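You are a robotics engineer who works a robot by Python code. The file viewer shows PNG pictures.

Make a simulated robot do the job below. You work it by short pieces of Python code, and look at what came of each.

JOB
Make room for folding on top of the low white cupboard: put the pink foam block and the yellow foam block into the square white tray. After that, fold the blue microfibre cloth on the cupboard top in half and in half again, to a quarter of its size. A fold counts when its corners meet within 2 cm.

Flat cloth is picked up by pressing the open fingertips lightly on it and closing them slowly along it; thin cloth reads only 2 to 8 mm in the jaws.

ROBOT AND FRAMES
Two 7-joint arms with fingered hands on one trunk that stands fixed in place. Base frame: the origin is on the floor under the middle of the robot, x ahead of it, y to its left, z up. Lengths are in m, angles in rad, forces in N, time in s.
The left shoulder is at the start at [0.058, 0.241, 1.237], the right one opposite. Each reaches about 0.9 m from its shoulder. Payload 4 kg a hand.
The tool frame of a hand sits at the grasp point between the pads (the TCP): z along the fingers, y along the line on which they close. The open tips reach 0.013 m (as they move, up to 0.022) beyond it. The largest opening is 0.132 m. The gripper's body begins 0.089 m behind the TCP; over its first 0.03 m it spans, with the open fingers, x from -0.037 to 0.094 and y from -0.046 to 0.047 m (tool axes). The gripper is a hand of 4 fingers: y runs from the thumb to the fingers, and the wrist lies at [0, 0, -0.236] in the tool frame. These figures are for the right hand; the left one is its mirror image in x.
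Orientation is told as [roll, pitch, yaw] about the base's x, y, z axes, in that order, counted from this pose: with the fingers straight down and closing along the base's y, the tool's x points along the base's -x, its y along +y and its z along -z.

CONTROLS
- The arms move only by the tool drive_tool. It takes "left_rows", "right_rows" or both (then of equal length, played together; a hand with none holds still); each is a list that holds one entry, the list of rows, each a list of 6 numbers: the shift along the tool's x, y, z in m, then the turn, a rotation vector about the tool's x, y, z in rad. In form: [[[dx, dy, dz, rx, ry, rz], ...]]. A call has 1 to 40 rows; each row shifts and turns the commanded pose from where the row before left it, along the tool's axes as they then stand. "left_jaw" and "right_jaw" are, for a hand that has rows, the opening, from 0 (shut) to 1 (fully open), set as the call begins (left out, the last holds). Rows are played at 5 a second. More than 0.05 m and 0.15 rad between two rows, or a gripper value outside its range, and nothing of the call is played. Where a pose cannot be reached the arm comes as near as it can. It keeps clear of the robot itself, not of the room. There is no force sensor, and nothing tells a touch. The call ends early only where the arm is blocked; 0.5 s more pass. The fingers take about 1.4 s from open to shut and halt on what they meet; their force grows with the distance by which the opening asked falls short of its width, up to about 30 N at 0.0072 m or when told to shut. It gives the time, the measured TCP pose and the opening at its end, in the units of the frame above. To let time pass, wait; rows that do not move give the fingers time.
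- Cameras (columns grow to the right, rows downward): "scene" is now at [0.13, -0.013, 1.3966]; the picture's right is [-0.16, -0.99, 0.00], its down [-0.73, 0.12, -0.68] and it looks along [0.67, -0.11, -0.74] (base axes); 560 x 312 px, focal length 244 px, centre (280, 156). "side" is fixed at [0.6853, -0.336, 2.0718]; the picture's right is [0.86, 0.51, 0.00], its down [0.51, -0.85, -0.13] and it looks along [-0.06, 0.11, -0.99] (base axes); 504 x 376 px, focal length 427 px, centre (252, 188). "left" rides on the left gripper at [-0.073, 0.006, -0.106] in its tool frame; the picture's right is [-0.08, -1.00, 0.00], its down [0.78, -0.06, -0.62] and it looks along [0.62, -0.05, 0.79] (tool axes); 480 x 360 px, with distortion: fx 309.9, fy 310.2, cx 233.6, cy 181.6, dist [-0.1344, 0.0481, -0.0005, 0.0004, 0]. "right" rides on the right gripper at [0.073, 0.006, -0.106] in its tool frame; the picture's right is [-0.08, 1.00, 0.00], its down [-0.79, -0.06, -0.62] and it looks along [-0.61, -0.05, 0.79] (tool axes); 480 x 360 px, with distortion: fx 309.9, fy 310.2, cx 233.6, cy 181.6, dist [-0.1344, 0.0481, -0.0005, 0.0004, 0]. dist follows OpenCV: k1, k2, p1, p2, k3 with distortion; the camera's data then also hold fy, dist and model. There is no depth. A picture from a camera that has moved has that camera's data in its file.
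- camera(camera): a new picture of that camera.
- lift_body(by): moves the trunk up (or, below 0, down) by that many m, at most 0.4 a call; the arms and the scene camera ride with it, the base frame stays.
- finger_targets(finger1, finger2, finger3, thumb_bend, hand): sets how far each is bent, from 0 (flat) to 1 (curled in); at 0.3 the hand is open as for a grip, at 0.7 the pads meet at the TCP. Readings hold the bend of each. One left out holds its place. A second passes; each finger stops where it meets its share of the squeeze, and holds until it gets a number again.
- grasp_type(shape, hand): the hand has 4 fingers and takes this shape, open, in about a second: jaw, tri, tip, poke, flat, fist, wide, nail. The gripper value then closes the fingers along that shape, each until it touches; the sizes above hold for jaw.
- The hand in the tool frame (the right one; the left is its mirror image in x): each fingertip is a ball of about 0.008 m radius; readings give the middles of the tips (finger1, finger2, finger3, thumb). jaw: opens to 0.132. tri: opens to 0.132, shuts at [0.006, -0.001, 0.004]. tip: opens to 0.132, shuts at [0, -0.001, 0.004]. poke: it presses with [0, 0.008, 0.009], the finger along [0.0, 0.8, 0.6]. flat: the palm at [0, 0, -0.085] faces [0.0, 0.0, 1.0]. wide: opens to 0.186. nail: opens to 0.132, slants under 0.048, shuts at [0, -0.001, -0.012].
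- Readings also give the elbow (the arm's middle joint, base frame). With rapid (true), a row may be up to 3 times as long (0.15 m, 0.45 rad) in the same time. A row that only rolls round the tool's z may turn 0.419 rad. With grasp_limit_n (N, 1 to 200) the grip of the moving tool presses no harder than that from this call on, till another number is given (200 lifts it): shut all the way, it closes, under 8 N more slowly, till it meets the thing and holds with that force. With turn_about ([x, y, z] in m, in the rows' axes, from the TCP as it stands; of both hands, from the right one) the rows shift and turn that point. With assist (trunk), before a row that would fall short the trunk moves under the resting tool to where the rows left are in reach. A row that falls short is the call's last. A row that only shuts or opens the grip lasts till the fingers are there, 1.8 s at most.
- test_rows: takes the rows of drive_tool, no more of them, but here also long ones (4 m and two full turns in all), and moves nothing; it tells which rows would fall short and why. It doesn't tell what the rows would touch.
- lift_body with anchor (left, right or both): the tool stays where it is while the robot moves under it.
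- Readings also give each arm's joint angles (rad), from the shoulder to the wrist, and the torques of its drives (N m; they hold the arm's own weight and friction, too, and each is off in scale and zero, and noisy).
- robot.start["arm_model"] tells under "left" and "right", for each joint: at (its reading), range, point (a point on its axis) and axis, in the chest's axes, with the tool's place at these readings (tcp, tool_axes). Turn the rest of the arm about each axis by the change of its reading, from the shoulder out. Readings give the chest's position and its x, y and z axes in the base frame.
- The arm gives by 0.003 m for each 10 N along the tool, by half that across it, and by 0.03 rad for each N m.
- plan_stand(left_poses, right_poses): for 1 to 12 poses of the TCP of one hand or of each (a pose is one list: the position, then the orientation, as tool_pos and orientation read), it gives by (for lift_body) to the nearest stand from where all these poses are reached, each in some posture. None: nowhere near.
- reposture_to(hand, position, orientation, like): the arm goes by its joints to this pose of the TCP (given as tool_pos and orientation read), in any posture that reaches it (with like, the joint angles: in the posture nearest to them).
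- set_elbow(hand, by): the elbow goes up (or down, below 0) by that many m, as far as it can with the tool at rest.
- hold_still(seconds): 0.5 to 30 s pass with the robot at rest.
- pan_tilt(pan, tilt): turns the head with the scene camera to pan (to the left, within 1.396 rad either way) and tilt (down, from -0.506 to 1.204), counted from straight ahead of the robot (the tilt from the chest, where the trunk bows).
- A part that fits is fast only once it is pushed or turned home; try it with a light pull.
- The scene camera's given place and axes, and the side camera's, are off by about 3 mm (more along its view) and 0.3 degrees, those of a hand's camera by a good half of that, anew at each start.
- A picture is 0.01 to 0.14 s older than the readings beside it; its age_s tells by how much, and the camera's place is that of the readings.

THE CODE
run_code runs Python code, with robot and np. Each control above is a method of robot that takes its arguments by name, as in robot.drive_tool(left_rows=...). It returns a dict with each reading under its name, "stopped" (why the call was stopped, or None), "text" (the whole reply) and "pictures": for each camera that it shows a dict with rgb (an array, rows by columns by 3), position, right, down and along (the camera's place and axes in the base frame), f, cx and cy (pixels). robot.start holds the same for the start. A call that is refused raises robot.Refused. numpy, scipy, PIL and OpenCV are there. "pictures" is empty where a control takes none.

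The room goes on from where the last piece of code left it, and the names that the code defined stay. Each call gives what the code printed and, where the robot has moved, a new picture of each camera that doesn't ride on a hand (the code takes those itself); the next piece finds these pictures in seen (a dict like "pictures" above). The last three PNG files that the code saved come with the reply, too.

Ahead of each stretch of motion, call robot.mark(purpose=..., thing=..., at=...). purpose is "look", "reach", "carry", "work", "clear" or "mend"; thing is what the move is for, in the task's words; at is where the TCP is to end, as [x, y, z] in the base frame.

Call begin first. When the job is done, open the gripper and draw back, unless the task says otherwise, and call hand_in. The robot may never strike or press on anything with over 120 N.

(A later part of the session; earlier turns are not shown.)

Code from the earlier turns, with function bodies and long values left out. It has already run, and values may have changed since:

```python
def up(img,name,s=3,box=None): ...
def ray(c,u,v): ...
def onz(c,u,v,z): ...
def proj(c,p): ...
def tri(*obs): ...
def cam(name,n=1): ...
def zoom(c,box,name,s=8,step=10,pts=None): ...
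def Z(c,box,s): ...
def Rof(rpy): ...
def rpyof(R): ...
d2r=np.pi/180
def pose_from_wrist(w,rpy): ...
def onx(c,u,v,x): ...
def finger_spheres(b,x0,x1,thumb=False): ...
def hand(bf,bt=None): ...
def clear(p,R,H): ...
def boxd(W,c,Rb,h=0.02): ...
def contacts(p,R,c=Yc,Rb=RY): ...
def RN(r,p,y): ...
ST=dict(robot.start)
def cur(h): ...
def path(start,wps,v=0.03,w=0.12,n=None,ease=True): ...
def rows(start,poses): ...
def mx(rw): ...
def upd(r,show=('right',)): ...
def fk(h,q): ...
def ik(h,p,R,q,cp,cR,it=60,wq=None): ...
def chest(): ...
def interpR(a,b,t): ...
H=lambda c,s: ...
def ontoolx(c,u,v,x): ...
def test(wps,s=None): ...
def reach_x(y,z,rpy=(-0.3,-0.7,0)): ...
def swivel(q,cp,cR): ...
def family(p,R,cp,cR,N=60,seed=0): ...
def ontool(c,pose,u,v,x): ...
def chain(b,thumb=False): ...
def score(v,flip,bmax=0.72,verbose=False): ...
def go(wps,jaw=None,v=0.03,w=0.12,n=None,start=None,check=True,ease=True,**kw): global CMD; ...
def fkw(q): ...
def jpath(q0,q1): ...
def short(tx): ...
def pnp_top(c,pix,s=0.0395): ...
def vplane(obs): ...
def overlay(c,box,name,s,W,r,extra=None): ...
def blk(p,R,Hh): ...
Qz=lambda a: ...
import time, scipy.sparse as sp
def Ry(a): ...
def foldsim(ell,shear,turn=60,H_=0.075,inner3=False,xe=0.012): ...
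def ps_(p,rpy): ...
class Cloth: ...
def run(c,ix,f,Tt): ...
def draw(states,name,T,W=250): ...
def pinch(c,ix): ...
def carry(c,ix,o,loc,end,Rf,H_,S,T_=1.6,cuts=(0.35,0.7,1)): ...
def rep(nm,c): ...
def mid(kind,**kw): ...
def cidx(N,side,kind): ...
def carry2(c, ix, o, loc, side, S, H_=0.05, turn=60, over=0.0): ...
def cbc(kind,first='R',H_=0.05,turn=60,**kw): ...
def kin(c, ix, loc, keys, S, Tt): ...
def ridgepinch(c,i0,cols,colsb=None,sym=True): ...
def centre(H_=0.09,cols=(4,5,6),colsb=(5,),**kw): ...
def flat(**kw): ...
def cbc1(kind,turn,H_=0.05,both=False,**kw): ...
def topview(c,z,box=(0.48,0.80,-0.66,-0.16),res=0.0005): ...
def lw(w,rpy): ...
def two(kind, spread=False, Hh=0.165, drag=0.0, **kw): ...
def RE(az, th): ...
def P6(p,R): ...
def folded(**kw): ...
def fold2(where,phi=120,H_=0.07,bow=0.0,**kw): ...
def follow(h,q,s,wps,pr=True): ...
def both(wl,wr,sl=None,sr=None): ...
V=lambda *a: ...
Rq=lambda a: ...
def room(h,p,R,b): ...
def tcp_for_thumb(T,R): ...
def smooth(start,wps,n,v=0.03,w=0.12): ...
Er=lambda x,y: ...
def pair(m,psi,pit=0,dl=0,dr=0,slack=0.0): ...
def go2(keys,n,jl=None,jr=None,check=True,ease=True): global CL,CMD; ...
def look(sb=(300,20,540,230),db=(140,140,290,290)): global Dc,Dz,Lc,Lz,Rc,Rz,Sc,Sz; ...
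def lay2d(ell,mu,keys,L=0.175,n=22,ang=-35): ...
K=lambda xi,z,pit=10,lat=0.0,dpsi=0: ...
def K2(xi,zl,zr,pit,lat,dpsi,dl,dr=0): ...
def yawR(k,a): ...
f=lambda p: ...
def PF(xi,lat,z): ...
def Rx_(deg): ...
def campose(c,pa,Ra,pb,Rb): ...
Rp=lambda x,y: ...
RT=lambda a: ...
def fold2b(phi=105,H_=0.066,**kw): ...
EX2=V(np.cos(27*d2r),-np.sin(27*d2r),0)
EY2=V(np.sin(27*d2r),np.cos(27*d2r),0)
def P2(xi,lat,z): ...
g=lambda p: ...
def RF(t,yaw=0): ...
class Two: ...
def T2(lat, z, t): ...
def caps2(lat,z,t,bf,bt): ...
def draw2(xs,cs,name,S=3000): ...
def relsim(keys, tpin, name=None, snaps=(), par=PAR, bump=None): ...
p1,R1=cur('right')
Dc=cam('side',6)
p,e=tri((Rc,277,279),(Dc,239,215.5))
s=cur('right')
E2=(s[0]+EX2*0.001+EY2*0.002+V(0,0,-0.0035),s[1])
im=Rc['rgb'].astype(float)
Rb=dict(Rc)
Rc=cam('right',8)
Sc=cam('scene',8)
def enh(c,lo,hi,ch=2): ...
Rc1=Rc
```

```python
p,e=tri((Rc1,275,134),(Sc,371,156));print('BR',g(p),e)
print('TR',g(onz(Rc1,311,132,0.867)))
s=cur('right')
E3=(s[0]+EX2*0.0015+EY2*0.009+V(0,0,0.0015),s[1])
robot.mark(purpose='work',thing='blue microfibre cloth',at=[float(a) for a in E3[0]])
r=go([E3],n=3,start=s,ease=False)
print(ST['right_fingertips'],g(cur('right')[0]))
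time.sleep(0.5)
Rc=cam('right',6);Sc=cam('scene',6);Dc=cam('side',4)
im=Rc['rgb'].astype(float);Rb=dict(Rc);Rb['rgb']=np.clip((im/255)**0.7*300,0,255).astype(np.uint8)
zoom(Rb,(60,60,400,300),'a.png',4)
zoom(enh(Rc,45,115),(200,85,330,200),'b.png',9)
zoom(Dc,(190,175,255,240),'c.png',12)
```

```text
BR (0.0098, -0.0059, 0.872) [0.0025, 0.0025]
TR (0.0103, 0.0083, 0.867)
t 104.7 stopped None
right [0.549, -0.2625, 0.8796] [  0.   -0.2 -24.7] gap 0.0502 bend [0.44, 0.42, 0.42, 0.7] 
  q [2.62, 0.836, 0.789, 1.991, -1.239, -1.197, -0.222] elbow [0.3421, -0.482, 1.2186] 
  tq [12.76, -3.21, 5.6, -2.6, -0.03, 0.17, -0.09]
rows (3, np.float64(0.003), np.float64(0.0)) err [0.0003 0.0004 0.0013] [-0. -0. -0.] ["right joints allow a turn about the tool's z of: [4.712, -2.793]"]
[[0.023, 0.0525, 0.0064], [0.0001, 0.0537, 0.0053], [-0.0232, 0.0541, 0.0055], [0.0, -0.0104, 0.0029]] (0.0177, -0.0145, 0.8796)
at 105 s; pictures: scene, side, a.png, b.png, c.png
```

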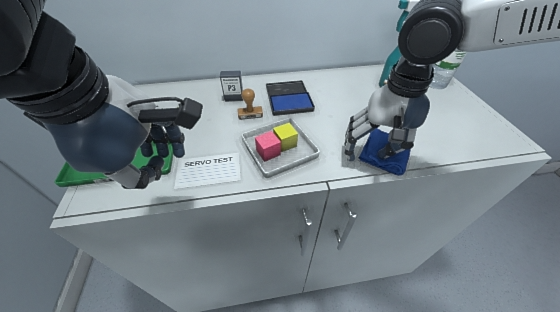

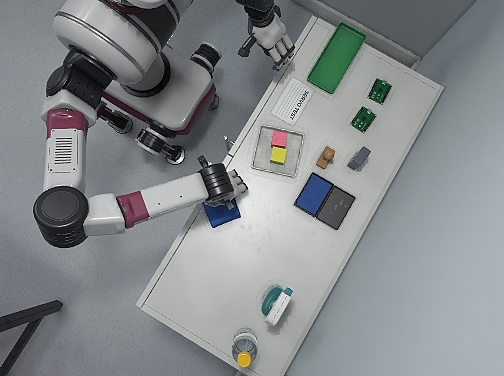

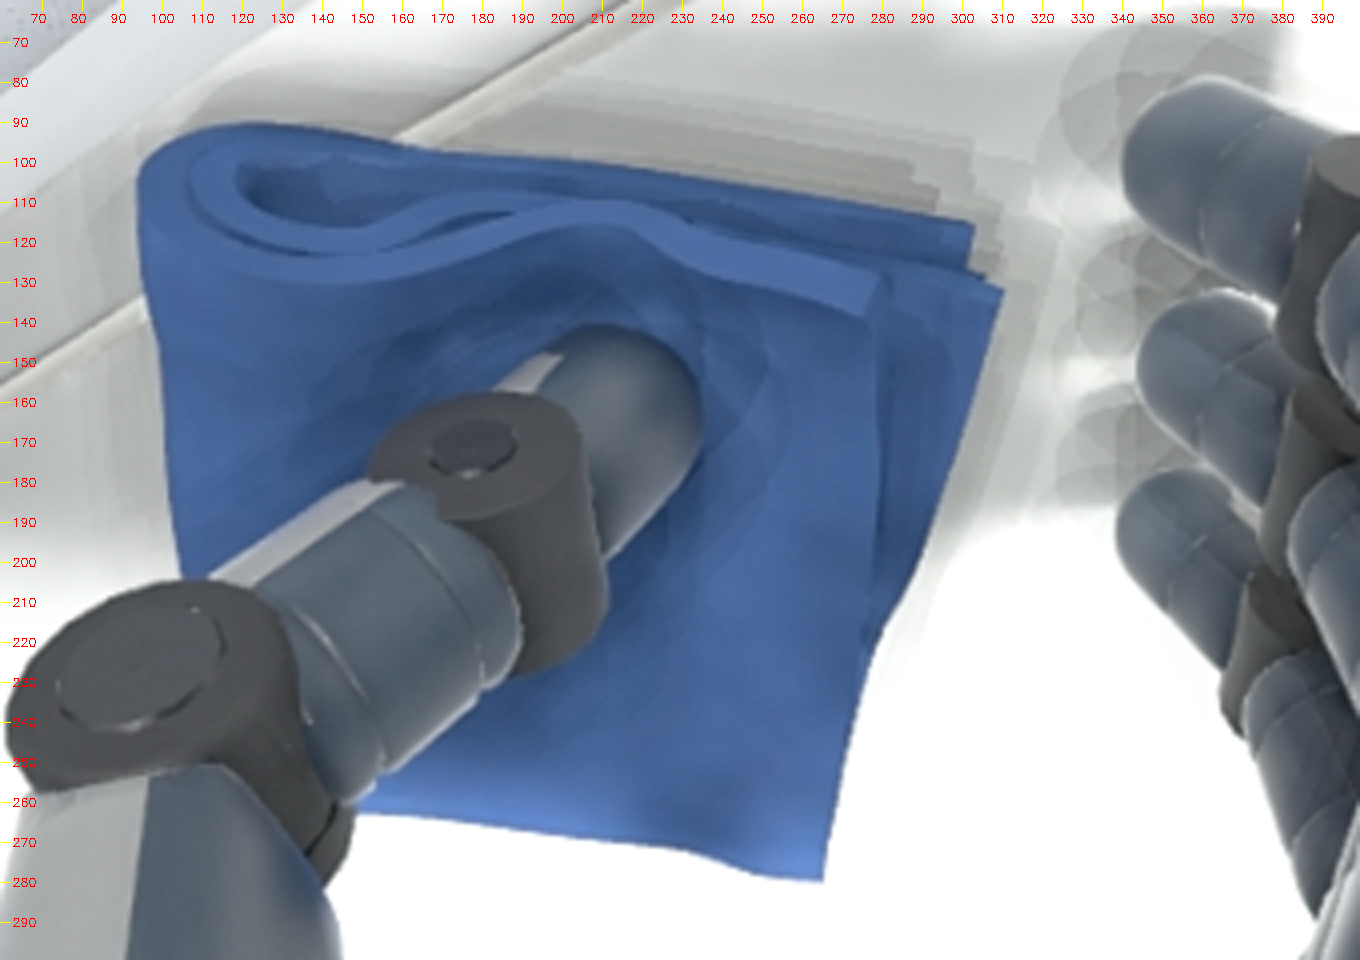

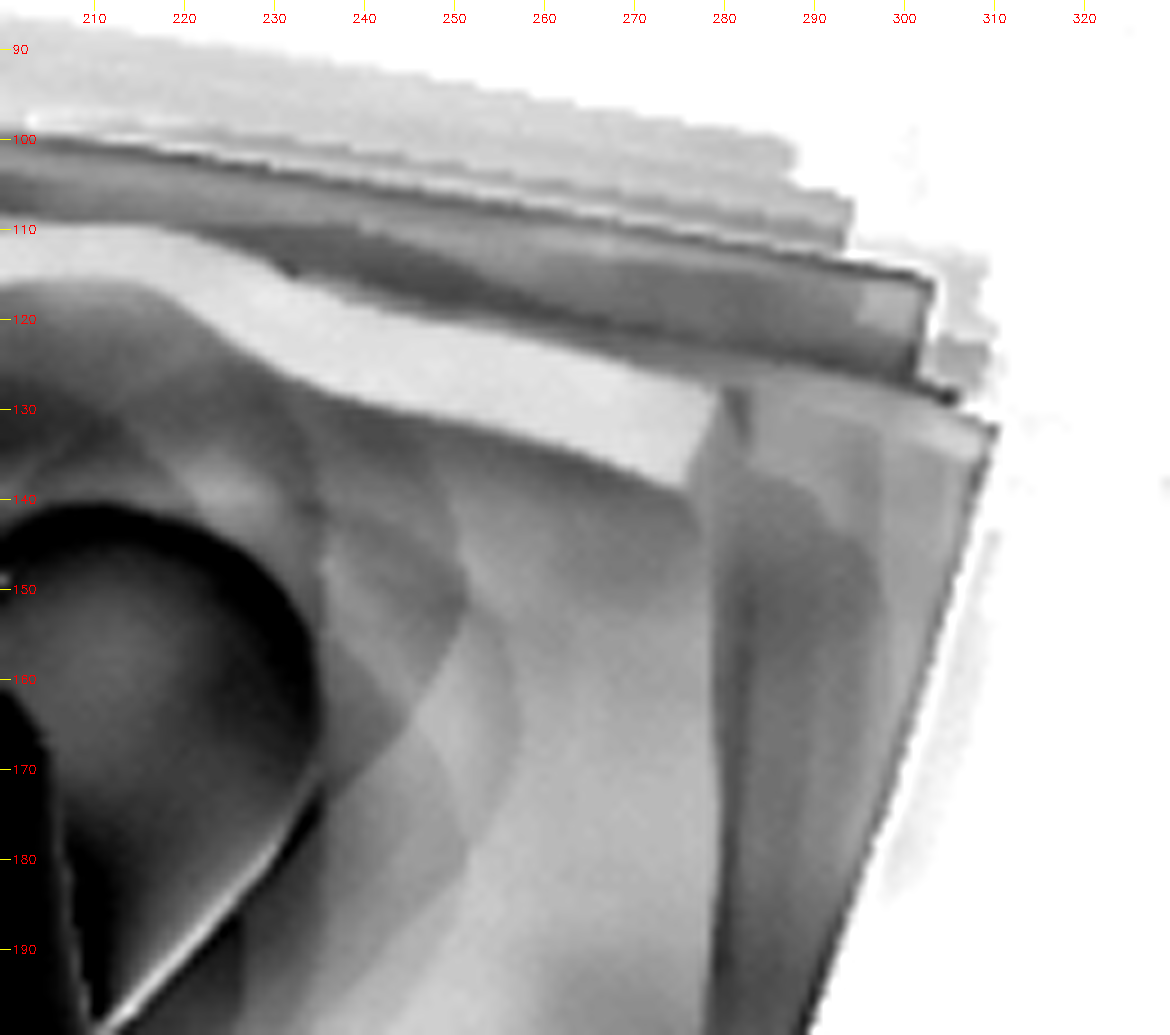

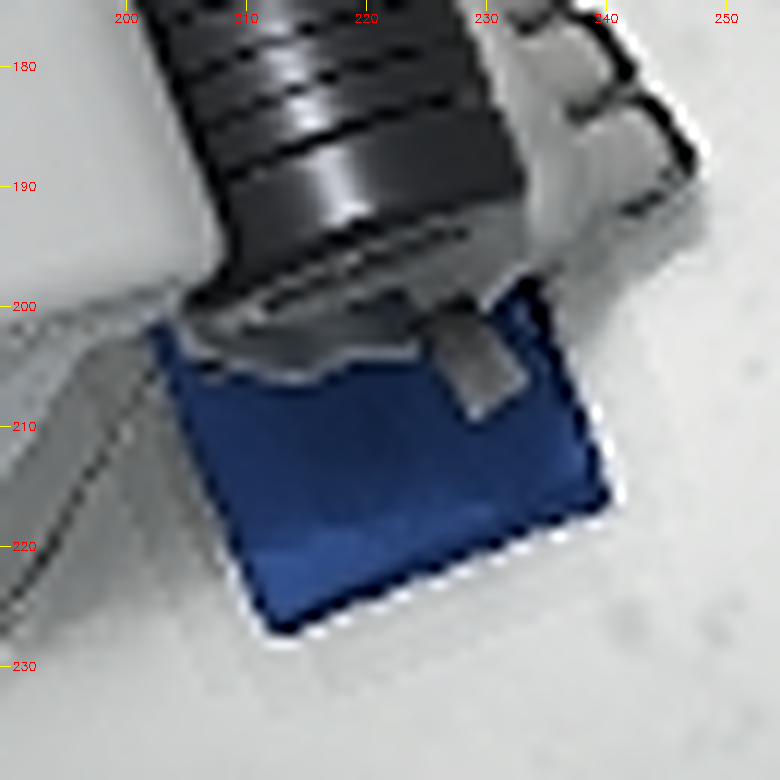

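```python
Rc2=Rc
C={'BL':onz(Rc,305.5,129,0.857),'TL':onz(Rc,302.5,117,0.861),'TR':onz(Rc,309.5,133.5,0.866),'BR':onz(Rc,277.5,133.5,0.874)}
for k,v in C.items(): print(k,g(v),proj(Sc,v).round(1))
import itertools
def spread(C):
    for a,b in itertools.combinations(C,2): d=C[a]-C[b];print(a,b,'3D',round(np.linalg.norm(d)*1000,1),'2D',round(np.linalg.norm(d[:2])*1000,1))
spread(C)
zoom(enh(Sc,40,170),(350,138,390,172),'b.png',26)
zoom(Sc,(345,120,415,182),'a.png',16)
```

```text
BL (0.0166, 0.0183, 0.857) [358.2 157. ]
TL (0.0083, 0.0154, 0.861) [359.7 158.8]
TR (0.014, 0.0181, 0.866) [359.2 155. ]
BR (0.009, 0.0027, 0.874) [367.6 155.7]
BL TL 3D 9.7 2D 8.8
BL TR 3D 9.4 2D 2.7
BL BR 3D 24.3 2D 17.3
TL TR 3D 8.0 2D 6.3
TL BR 3D 18.2 2D 12.7
TR BR 3D 18.1 2D 16.2
at 105 s; pictures: b.png, a.png
```

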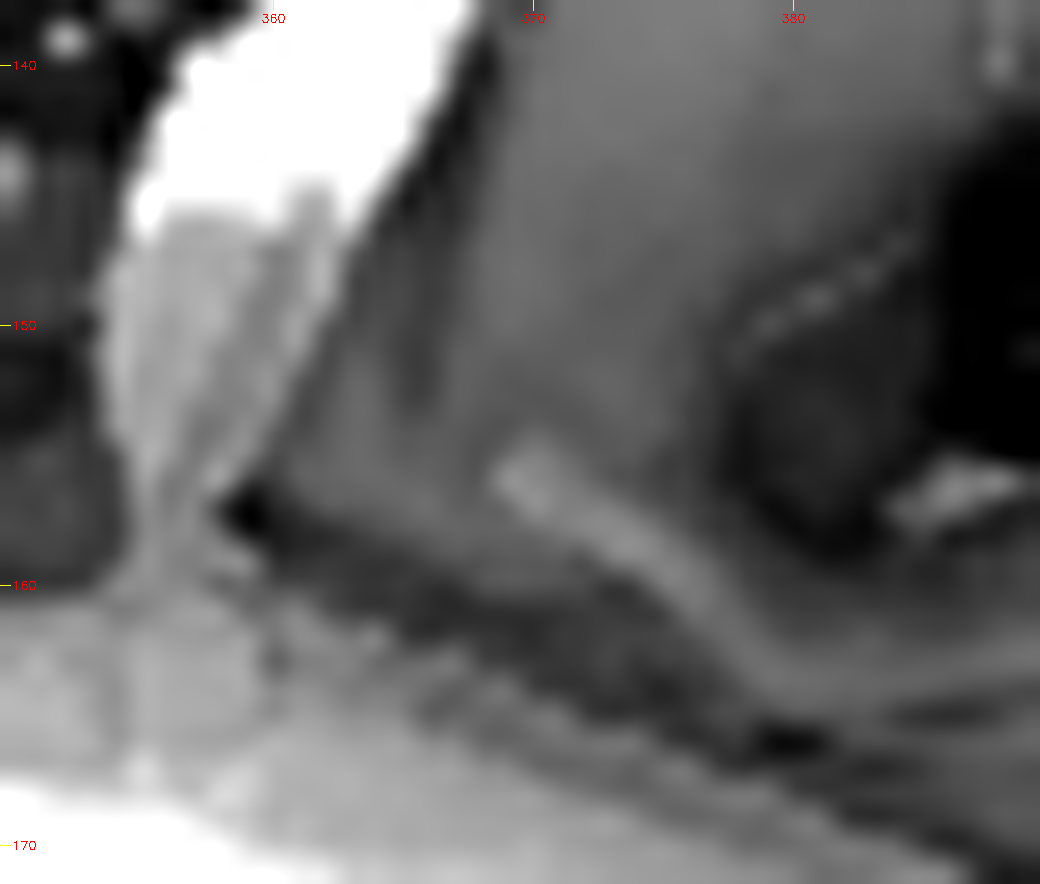

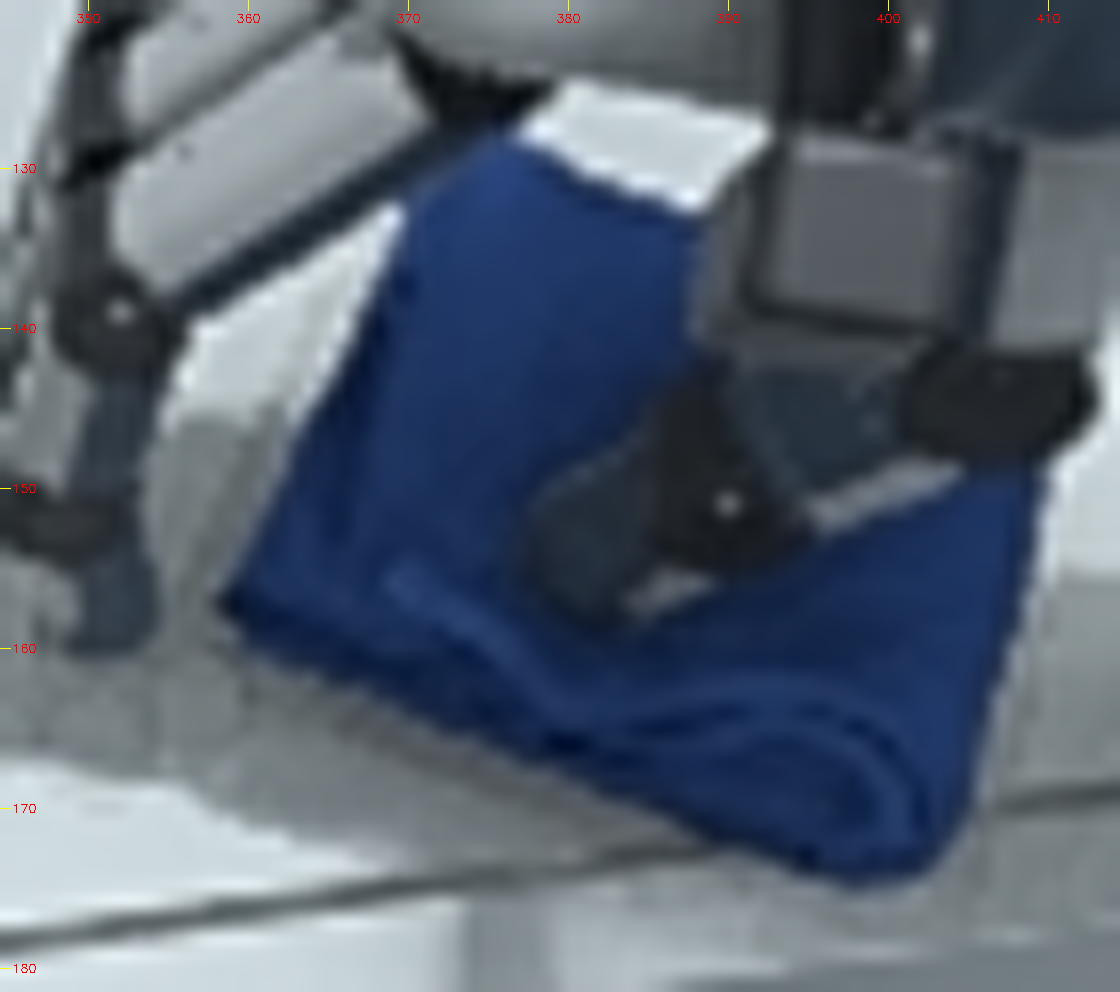

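```python
s=cur('right')
dv=V(np.cos(40*d2r),-np.sin(40*d2r),0)*0.028
E4=(s[0]+dv+V(0,0,-0.001),s[1])
robot.mark(purpose='work',thing='blue microfibre cloth',at=[float(a) for a in E4[0]])
r=go([E4],n=6,start=s)
Rc3=cam('right',2)
s=cur('right');E5=(s[0]+V(0,0,0.02),s[1])
robot.mark(purpose='clear',thing='blue microfibre cloth',at=[float(a) for a in E5[0]])
r=go([E5],n=3,start=s,ease=False)
time.sleep(1.0)
Rc=cam('right',6);Sc=cam('scene',6);Dc=cam('side',4)
def bri(c): 
    d=dict(c);d['rgb']=np.clip((c['rgb'].astype(float)/255)**0.7*300,0,255).astype(np.uint8);return d
zoom(bri(Rc),(80,40,400,280),'a.png',4)
zoom(Sc,(350,110,420,175),'b.png',15)
zoom(Dc,(190,180,255,245),'c.png',12)
```

```text
t 106.2 stopped None
right [0.5689, -0.2807, 0.8774] [  0.   -0.1 -24.7] gap 0.0525 bend [0.42, 0.42, 0.42, 0.7] 
  q [2.599, 0.84, 0.78, 1.904, -1.227, -1.206, -0.311] elbow [0.3487, -0.4817, 1.2188] 
  tq [12.76, -3.24, 5.2, -2.86, -0.04, 0.08, -0.09]
rows (6, np.float64(0.007), np.float64(0.0)) err [-0.0015 -0.0002 -0.0012] [ 0.   0.1 -0. ] ["right joints allow a turn about the tool's z of: [4.712, -2.618]"]
t 107.4 stopped None
right [0.5694, -0.2804, 0.8954] [  0.1  -0.1 -24.7] gap 0.0527 bend [0.42, 0.42, 0.42, 0.7] 
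  q [2.601, 0.852, 0.822, 1.895, -1.216, -1.257, -0.314] elbow [0.3421, -0.4865, 1.2179] 
  tq [13.49, -4.34, 5.74, -2.78, 0.05, 0.04, -0.05]
rows (3, np.float64(0.007), np.float64(0.0)) err [ 0.0005  0.0003 -0.002 ] [ 0.1 -0.   0. ] ["right joints allow a turn about the tool's z of: [4.712, -2.618]"]
at 107 s; pictures: scene, side, a.png, b.png, c.png
```

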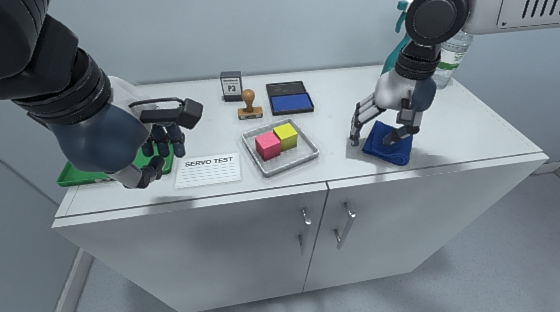

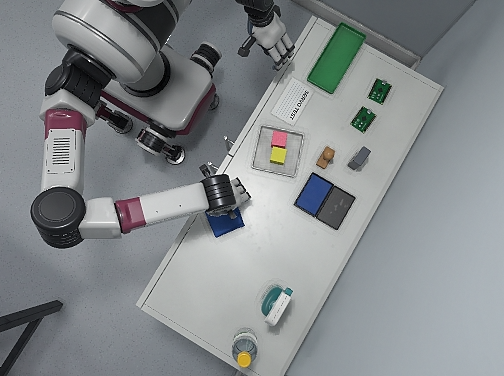

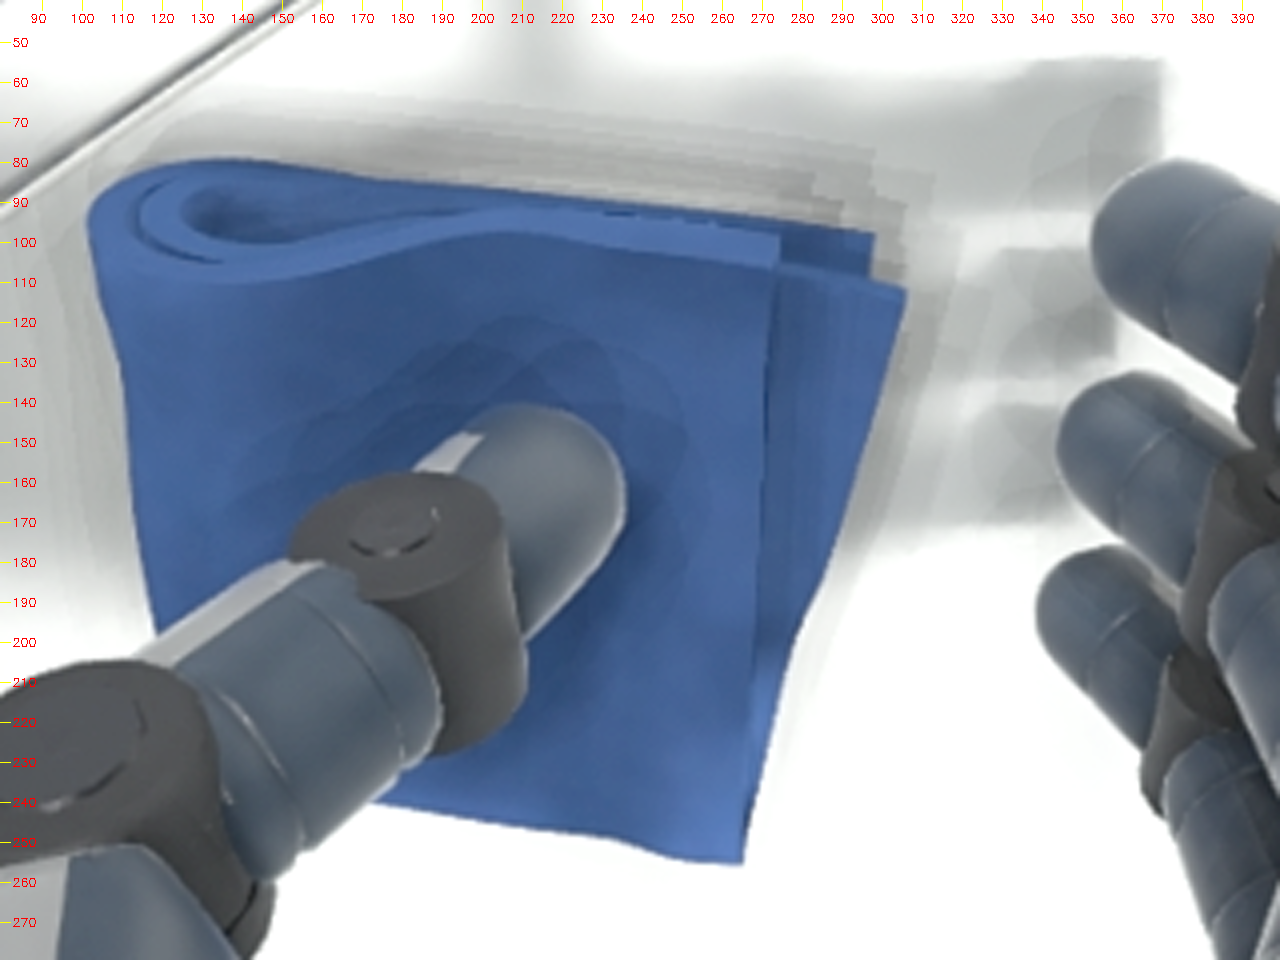

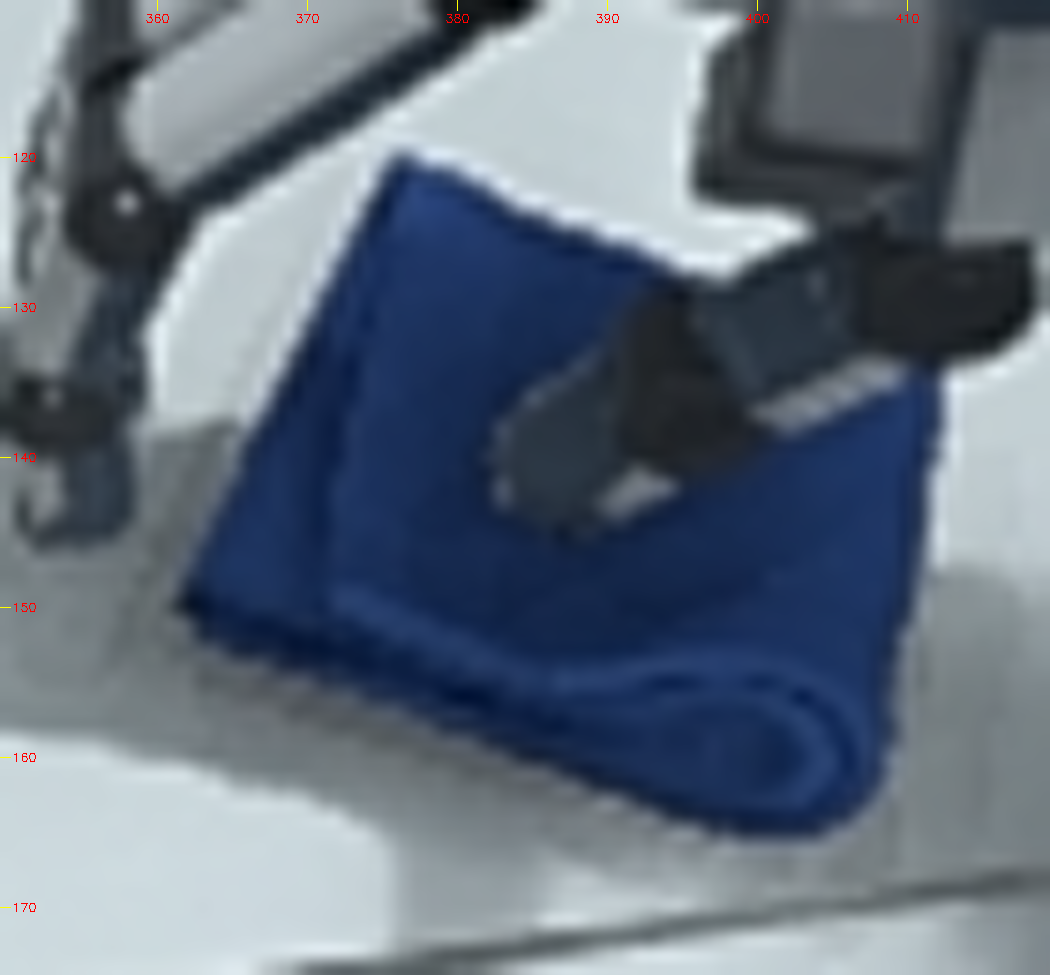

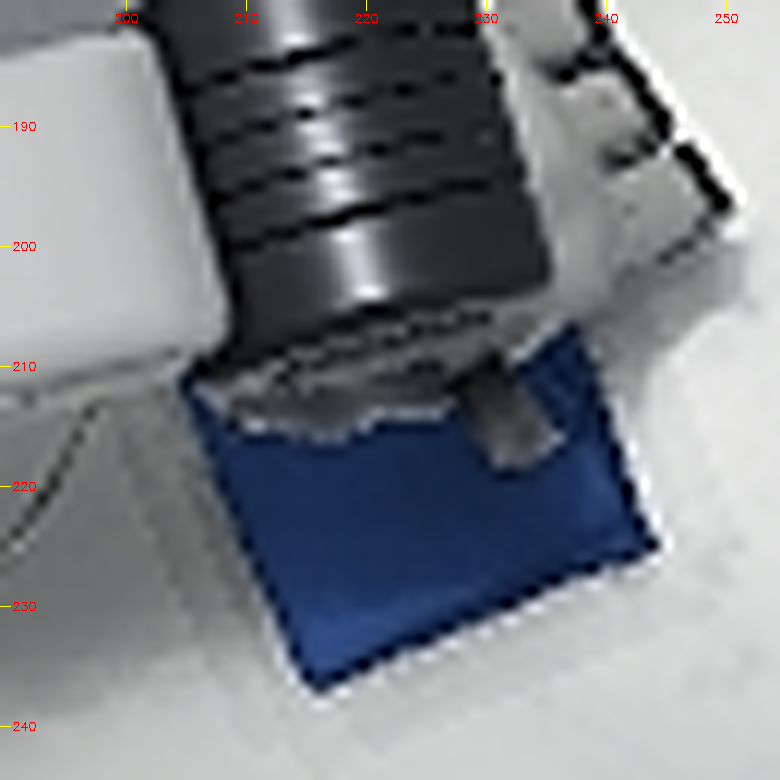

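```python
zoom(enh(Rc,45,125),(240,75,320,135),'a.png',16)
zoom(enh(Sc,40,170),(355,135,390,165),'b.png',30)
for nm,uv,zs in (('BR',(274,102),(0.868,0.872,0.876)),('TL',(297.3,99),(0.859,0.861,0.863)),('TR',(305.5,113),(0.863,0.866,0.869))):
    print(nm,[(g(onz(Rc,*uv,z)),proj(Sc,onz(Rc,*uv,z)).round(1).tolist()) for z in zs])
p,e=tri((Rc,265,255),(Dc,244,225));print('CR',g(p),e)
p,e=tri((Rc,101,95),(Dc,204.3,211));print('fold near',g(p),e)
p,e=tri((Sc,376,119.7),(Dc,244,225));print('CR',g(p),e)
print(g(onz(Dc,215.5,237,0.866)))
```

```text
BR [((0.0306, -0.0032, 0.868), [369.8, 151.1]), ((0.0289, -0.0036, 0.872), [370.5, 150.4]), ((0.0271, -0.0041, 0.876), [371.3, 149.7])]
TL [((0.0333, 0.0094, 0.859), [362.8, 151.9]), ((0.0325, 0.009, 0.861), [363.2, 151.5]), ((0.0316, 0.0086, 0.863), [363.6, 151.2])]
TR [((0.0391, 0.0133, 0.863), [361.7, 148.4]), ((0.0376, 0.0125, 0.866), [362.3, 147.9]), ((0.0362, 0.0118, 0.869), [362.9, 147.5])]
CR (0.1198, -0.009, 0.8851) [0.0023, 0.0023]
fold near (0.0253, -0.0855, 0.8626) [0.0004, 0.0004]
CR (0.1204, -0.0091, 0.884) [0.0021, 0.0021]
(0.105, -0.0966, 0.866)
at 107 s; pictures: a.png, b.png
```

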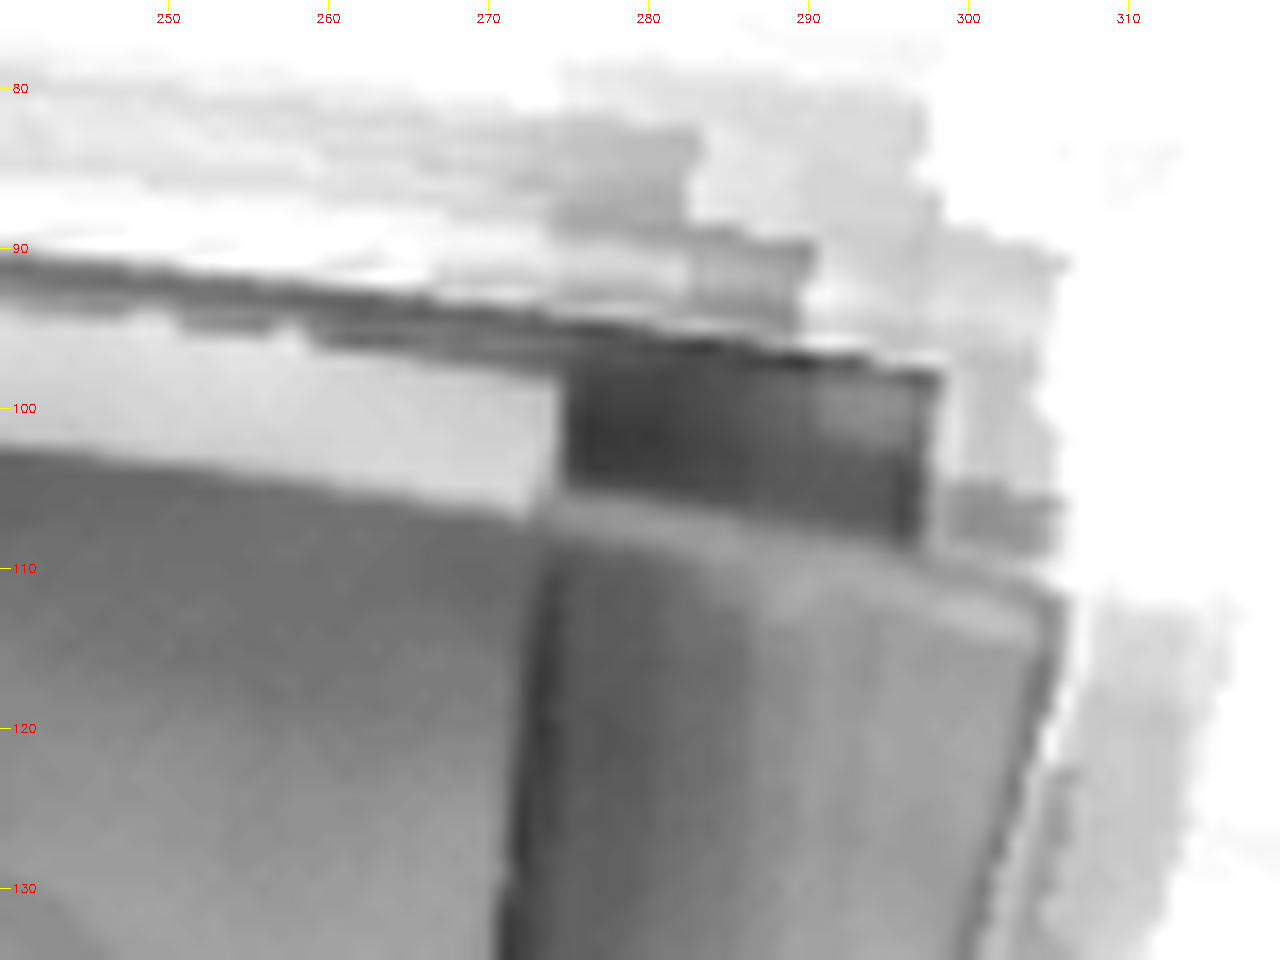

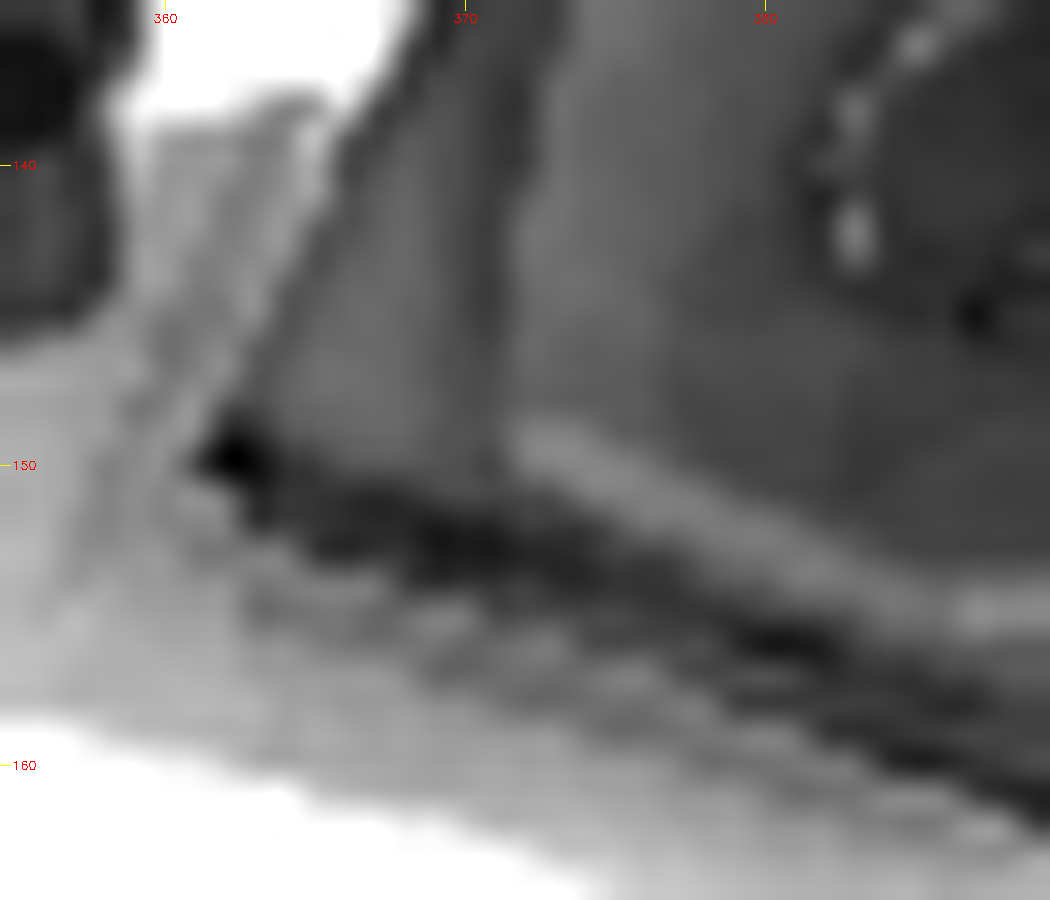

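```python
par=[(0.021,0.4,0.9,1.3),(0.024,0.4,0.9,1.3),(0.021,0.3,0.6,1.0),(0.024,0.5,1.2,1.2)]
def mkfold(par,N=24):
    c=Two(par,N=N,th=0.004,dt=0.00015);L=0.187;u=np.linspace(0,L,N)
    def curve(l0,apex_c,r,z0):
        # bottom run, half circle, ramp down to the stack
        P=[[l0,z0],[apex_c,z0]]+[[apex_c-r*np.sin(a),z0+r-r*np.cos(a)] for a in np.linspace(0,np.pi,20)[1:]]
        zt=0.012 if z0==0 else 0.008
        for w in np.linspace(0,1,15)[1:]: P.append([apex_c+0.04*w,zt+(z0+2*r-zt)*(1+np.cos(np.pi*w))/2])
        P.append([0.1,zt]);P=np.array(P);s_=np.r_[0,np.cumsum(np.linalg.norm(np.diff(P,axis=0),axis=1))]
        return np.c_[np.interp(u,s_,P[:,0]),np.interp(u,s_,P[:,1])]
    c.x[:,:N]=curve(0.012,-0.0705,0.0115,0);c.x[:,N:]=curve(0.009,-0.0705,0.0075,0.004)
    for k in range(2500): c.step()
    return c
c0=mkfold(par);N=c0.N;XF0=c0.x.copy();print((XF0[:,[0,N,N-1,2*N-1],0]*1000).round(0),(XF0[...,1].max(1)*1000).round(1),(XF0[...,0].min(1)*1000).round(1))
def ballsim(keys,name,snaps):
    # keys: time, thumb lat, thumb z, finger lat, finger z (ball centres, base z)
    c=Two(par,N=N,th=0.004,dt=0.00015);c.x[:]=XF0;K=np.array(keys,float);B=len(par)
    def cp_(t):
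        a=[np.interp(t,K[:,0],K[:,j]) for j in range(1,5)];T=np.array([a[0],a[1]-0.857]);F=np.array([a[2],a[3]-0.857])
        return np.array([[T,T+[-0.008,0.022]],[F,F+[0.015,0.017]]])
    out=[];cs=[];sn=[int(a/c.dt) for a in snaps]
    for k in range(0,int(K[-1,0]/c.dt),10):
        ca=cp_(k*c.dt);cb=cp_((k+10)*c.dt);cv=np.broadcast_to((cb-ca)/(10*c.dt),(B,)+ca.shape)
        for j in range(10): c.step(caps=np.broadcast_to(ca+(cb-ca)*(j+1)/10,(B,)+ca.shape),cv=cv)
        if any(k<=q<k+10 for q in sn): out.append(c.x.copy());cs.append(ca)
    out.append(c.x.copy());cs.append(ca);q=c.x[:,[0,N,N-1,2*N-1],0]*1000
    print(name,'BL | TL,BR,TR rel. to BL',np.c_[q[:,0],q[:,1:]-q[:,:1]].round(0).astype(int).tolist())
    return out,cs
def K_(l,z,d,fl,dz=0): return [(0,l,0.895,fl,0.865),(0.3,l,z,fl,0.865),(0.7,l+d,z+dz,fl,0.865),(0.9,l+d,0.897,fl,0.885),(1.1,l+d,0.90,fl,0.89)]
t0=time.time()
res={k:ballsim(v,k,(0.3,0.7)) for k,v in {'roll':K_(-0.072,0.883,0.011,0.06),'roll+stop':K_(-0.072,0.883,0.012,0.023),'deep+stop':K_(-0.074,0.879,0.012,0.023)}.items()};print(time.time()-t0)
draw2([[XF0[b]]+[o[b] for o in res[k][0]] for k in res for b in (0,1)],[[[]]+res[k][1] for k in res for b in (0,1)],'a.png',2300)
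```

```text
[[12.  9. -5. 12.]
 [12.  9. -6. 11.]
 [12.  9. -5. 12.]
 [12.  9. -6. 11.]] [22.2 25.  22.2 25. ] [-83.1 -82.2 -83.2 -82.2]
roll BL | TL,BR,TR rel. to BL [[12, -2, -14, 3], [12, -2, -14, 3], [12, -2, -14, 3], [12, -2, -14, 3]]
roll+stop BL | TL,BR,TR rel. to BL [[12, -3, -16, 1], [12, -3, -17, 1], [12, -3, -16, 1], [12, -3, -16, 1]]
deep+stop BL | TL,BR,TR rel. to BL [[12, -3, -15, 2], [12, -3, -16, 2], [12, -3, -16, 2], [12, -3, -16, 2]]
33.63032841682434
at 107 s; pictures: a.png
```

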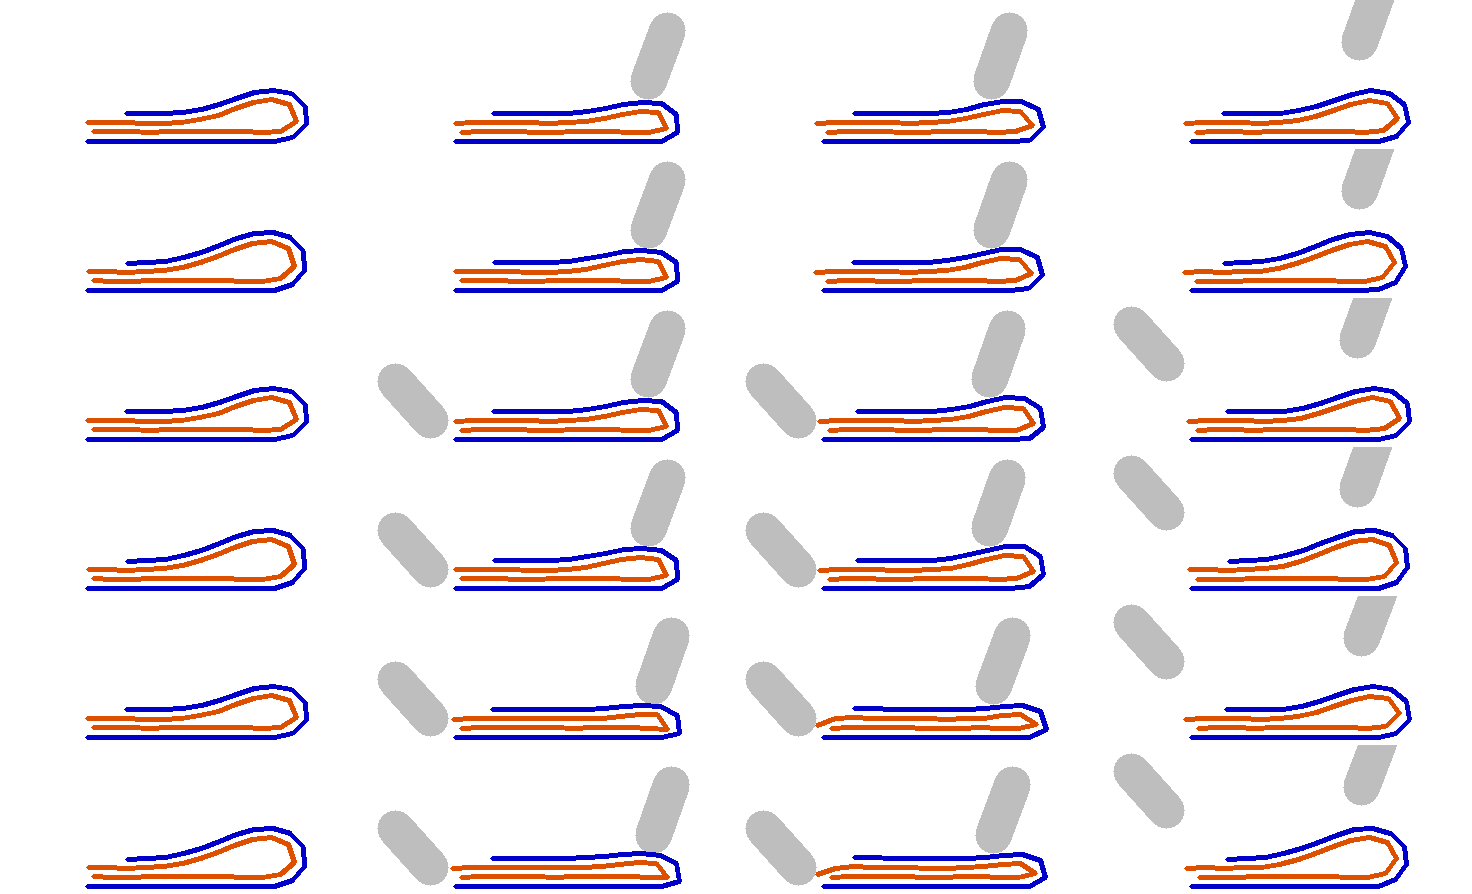

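```python
def onplane(c,u,v,p0,n):
    o,d=ray(c,u,v);return o+d*((p0-o)@n)/(d@n)
# anchor the near-edge plane with the loop's bottom (on the table) and apex
print('bottom',g(onz(Rc,140,79,0.8555)),g(onz(Rc,170,84,0.856)),g(onz(Sc,401,165.3,0.8555)))
nrm=EX2*np.cos(5*d2r)-EY2*np.sin(5*d2r)
for x0 in (0.020,0.024):
    p0=P2(x0,-0.08,0)
    print(x0,[g(onplane(Rc,u,v,p0,nrm)) for u,v in ((140,79),(101,95),(112,107),(130,110.5),(150,109.5),(175,103),(205,97),(240,102),(273,106.5))])
for uv in ((110,130),(113,165),(118,197)):
    print('silhouette',[g(onz(Rc,*uv,z)) for z in (0.868,0.874)])
for uv in ((204.3,211),(209,222),(212,229.5),(215.5,237),(230,230.5),(244,225),(237.5,206.5)): print('side',g(onz(Dc,*uv,0.867)))
for uv in ((300,130),(293,160),(285,188),(275,210),(268,240)): print('T edge',g(onz(Rc,*uv,0.866)))
print(g(cur('right')[0]),ST['right_fingertips'])
```

```text
bottom (0.021, -0.0673, 0.8555) (0.0242, -0.0527, 0.856) (0.0217, -0.0697, 0.8555)
0.02 [(0.0211, -0.0674, 0.8551), (0.02, -0.0796, 0.8757), (0.0208, -0.0708, 0.8877), (0.0215, -0.0626, 0.8906), (0.0222, -0.0549, 0.8892), (0.023, -0.046, 0.8823), (0.024, -0.0341, 0.875), (0.0253, -0.019, 0.8788), (0.0265, -0.0052, 0.8818)]
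0.024 [(0.0248, -0.0709, 0.8442), (0.0236, -0.0841, 0.8664), (0.0245, -0.0746, 0.8792), (0.0252, -0.0658, 0.8823), (0.026, -0.0575, 0.8808), (0.0268, -0.0479, 0.8734), (0.0279, -0.0351, 0.8655), (0.0293, -0.0189, 0.8696), (0.0306, -0.0041, 0.8729)]
silhouette [(0.0415, -0.084, 0.868), (0.0383, -0.0811, 0.874)]
silhouette [(0.0626, -0.0883, 0.868), (0.0585, -0.0852, 0.874)]
silhouette [(0.0853, -0.0918, 0.868), (0.0802, -0.0886, 0.874)]
side (0.0261, -0.085, 0.867)
side (0.0596, -0.09, 0.867)
side (0.082, -0.0939, 0.867)
side (0.105, -0.0965, 0.867)
side (0.1113, -0.0526, 0.867)
side (0.1193, -0.0112, 0.867)
side (0.0653, 0.001, 0.867)
T edge (0.0469, 0.0106, 0.866)
T edge (0.0649, 0.0085, 0.866)
T edge (0.0841, 0.0053, 0.866)
T edge (0.1011, 0.0004, 0.866)
T edge (0.1282, -0.003, 0.866)
(0.044, -0.0212, 0.8954) [[0.023, 0.0538, 0.005], [0.0001, 0.0537, 0.0053], [-0.0232, 0.0541, 0.0055], [-0.0007, -0.01, 0.0031]]
at 107 s; pictures: none, as the robot has not moved
```

```python
def RG(az,t): return RE(az,-t)
Rs_=RG(56,10)
T_=P2(0.046,-0.077,0.8845)
E6=T_-Rs_@V(0,-0.051,0.0035)
print(g(E6),[g(E6+Rs_@V(x,0.0486,0.005)) for x in (0.023,0,-0.023)])
robot.mark(purpose='reach',thing='blue microfibre cloth',at=[float(a) for a in E6])
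s=cur('right')
ps=path(s,[(E6+V(0,0,0.018),Rs_)],n=5,ease=False)+[(E6+V(0,0,d),Rs_) for d in (0.011,0.004,0.0)]
rw=rows(s,ps);print(mx(rw),short(robot.test_rows(right_rows=[rw])['text']))
r=upd(robot.drive_tool(right_rows=[rw],right_jaw=0.63));CMD=ps[-1]
def tips():
    p,R=cur('right');return [g(p+R@np.array(t)) for t in ST['right_fingertips']]
print(tips())
def lk(hb=(60,40,420,300),sb=(345,105,425,175)):
    global Rc,Sc,Dc
    time.sleep(0.5)
    Rc=cam('right',6);Sc=cam('scene',6);Dc=cam('side',4)
    zoom(bri(Rc),hb,'a.png',4);zoom(bri(Sc),sb,'b.png',13);zoom(Dc,(190,180,260,250),'c.png',10)
lk()
```

```text
(0.0522, -0.0265, 0.8791) [(0.0351, 0.0229, 0.8657), (0.0579, 0.0201, 0.8657), (0.0808, 0.0173, 0.8657)]
(8, np.float64(0.007), np.float64(0.048)) every row is in reach
t 109.5 stopped None
right [0.5744, -0.2898, 0.88] [-10.2  -0.1 -34.3] gap 0.0833 bend [0.45, 0.45, 0.45, 0.45] 
  q [2.56, 0.702, 0.764, 1.787, -1.178, -1.33, -0.164] elbow [0.3711, -0.4486, 1.2311] 
  tq [14.78, -2.25, 5.18, -2.83, -0.04, -0.05, -0.08]
[(0.0358, 0.0213, 0.8653), (0.0581, 0.0204, 0.8653), (0.0809, 0.0167, 0.8658), (0.0463, -0.0781, 0.8848)]
at 109 s; pictures: scene, side, a.png, b.png, c.png
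```

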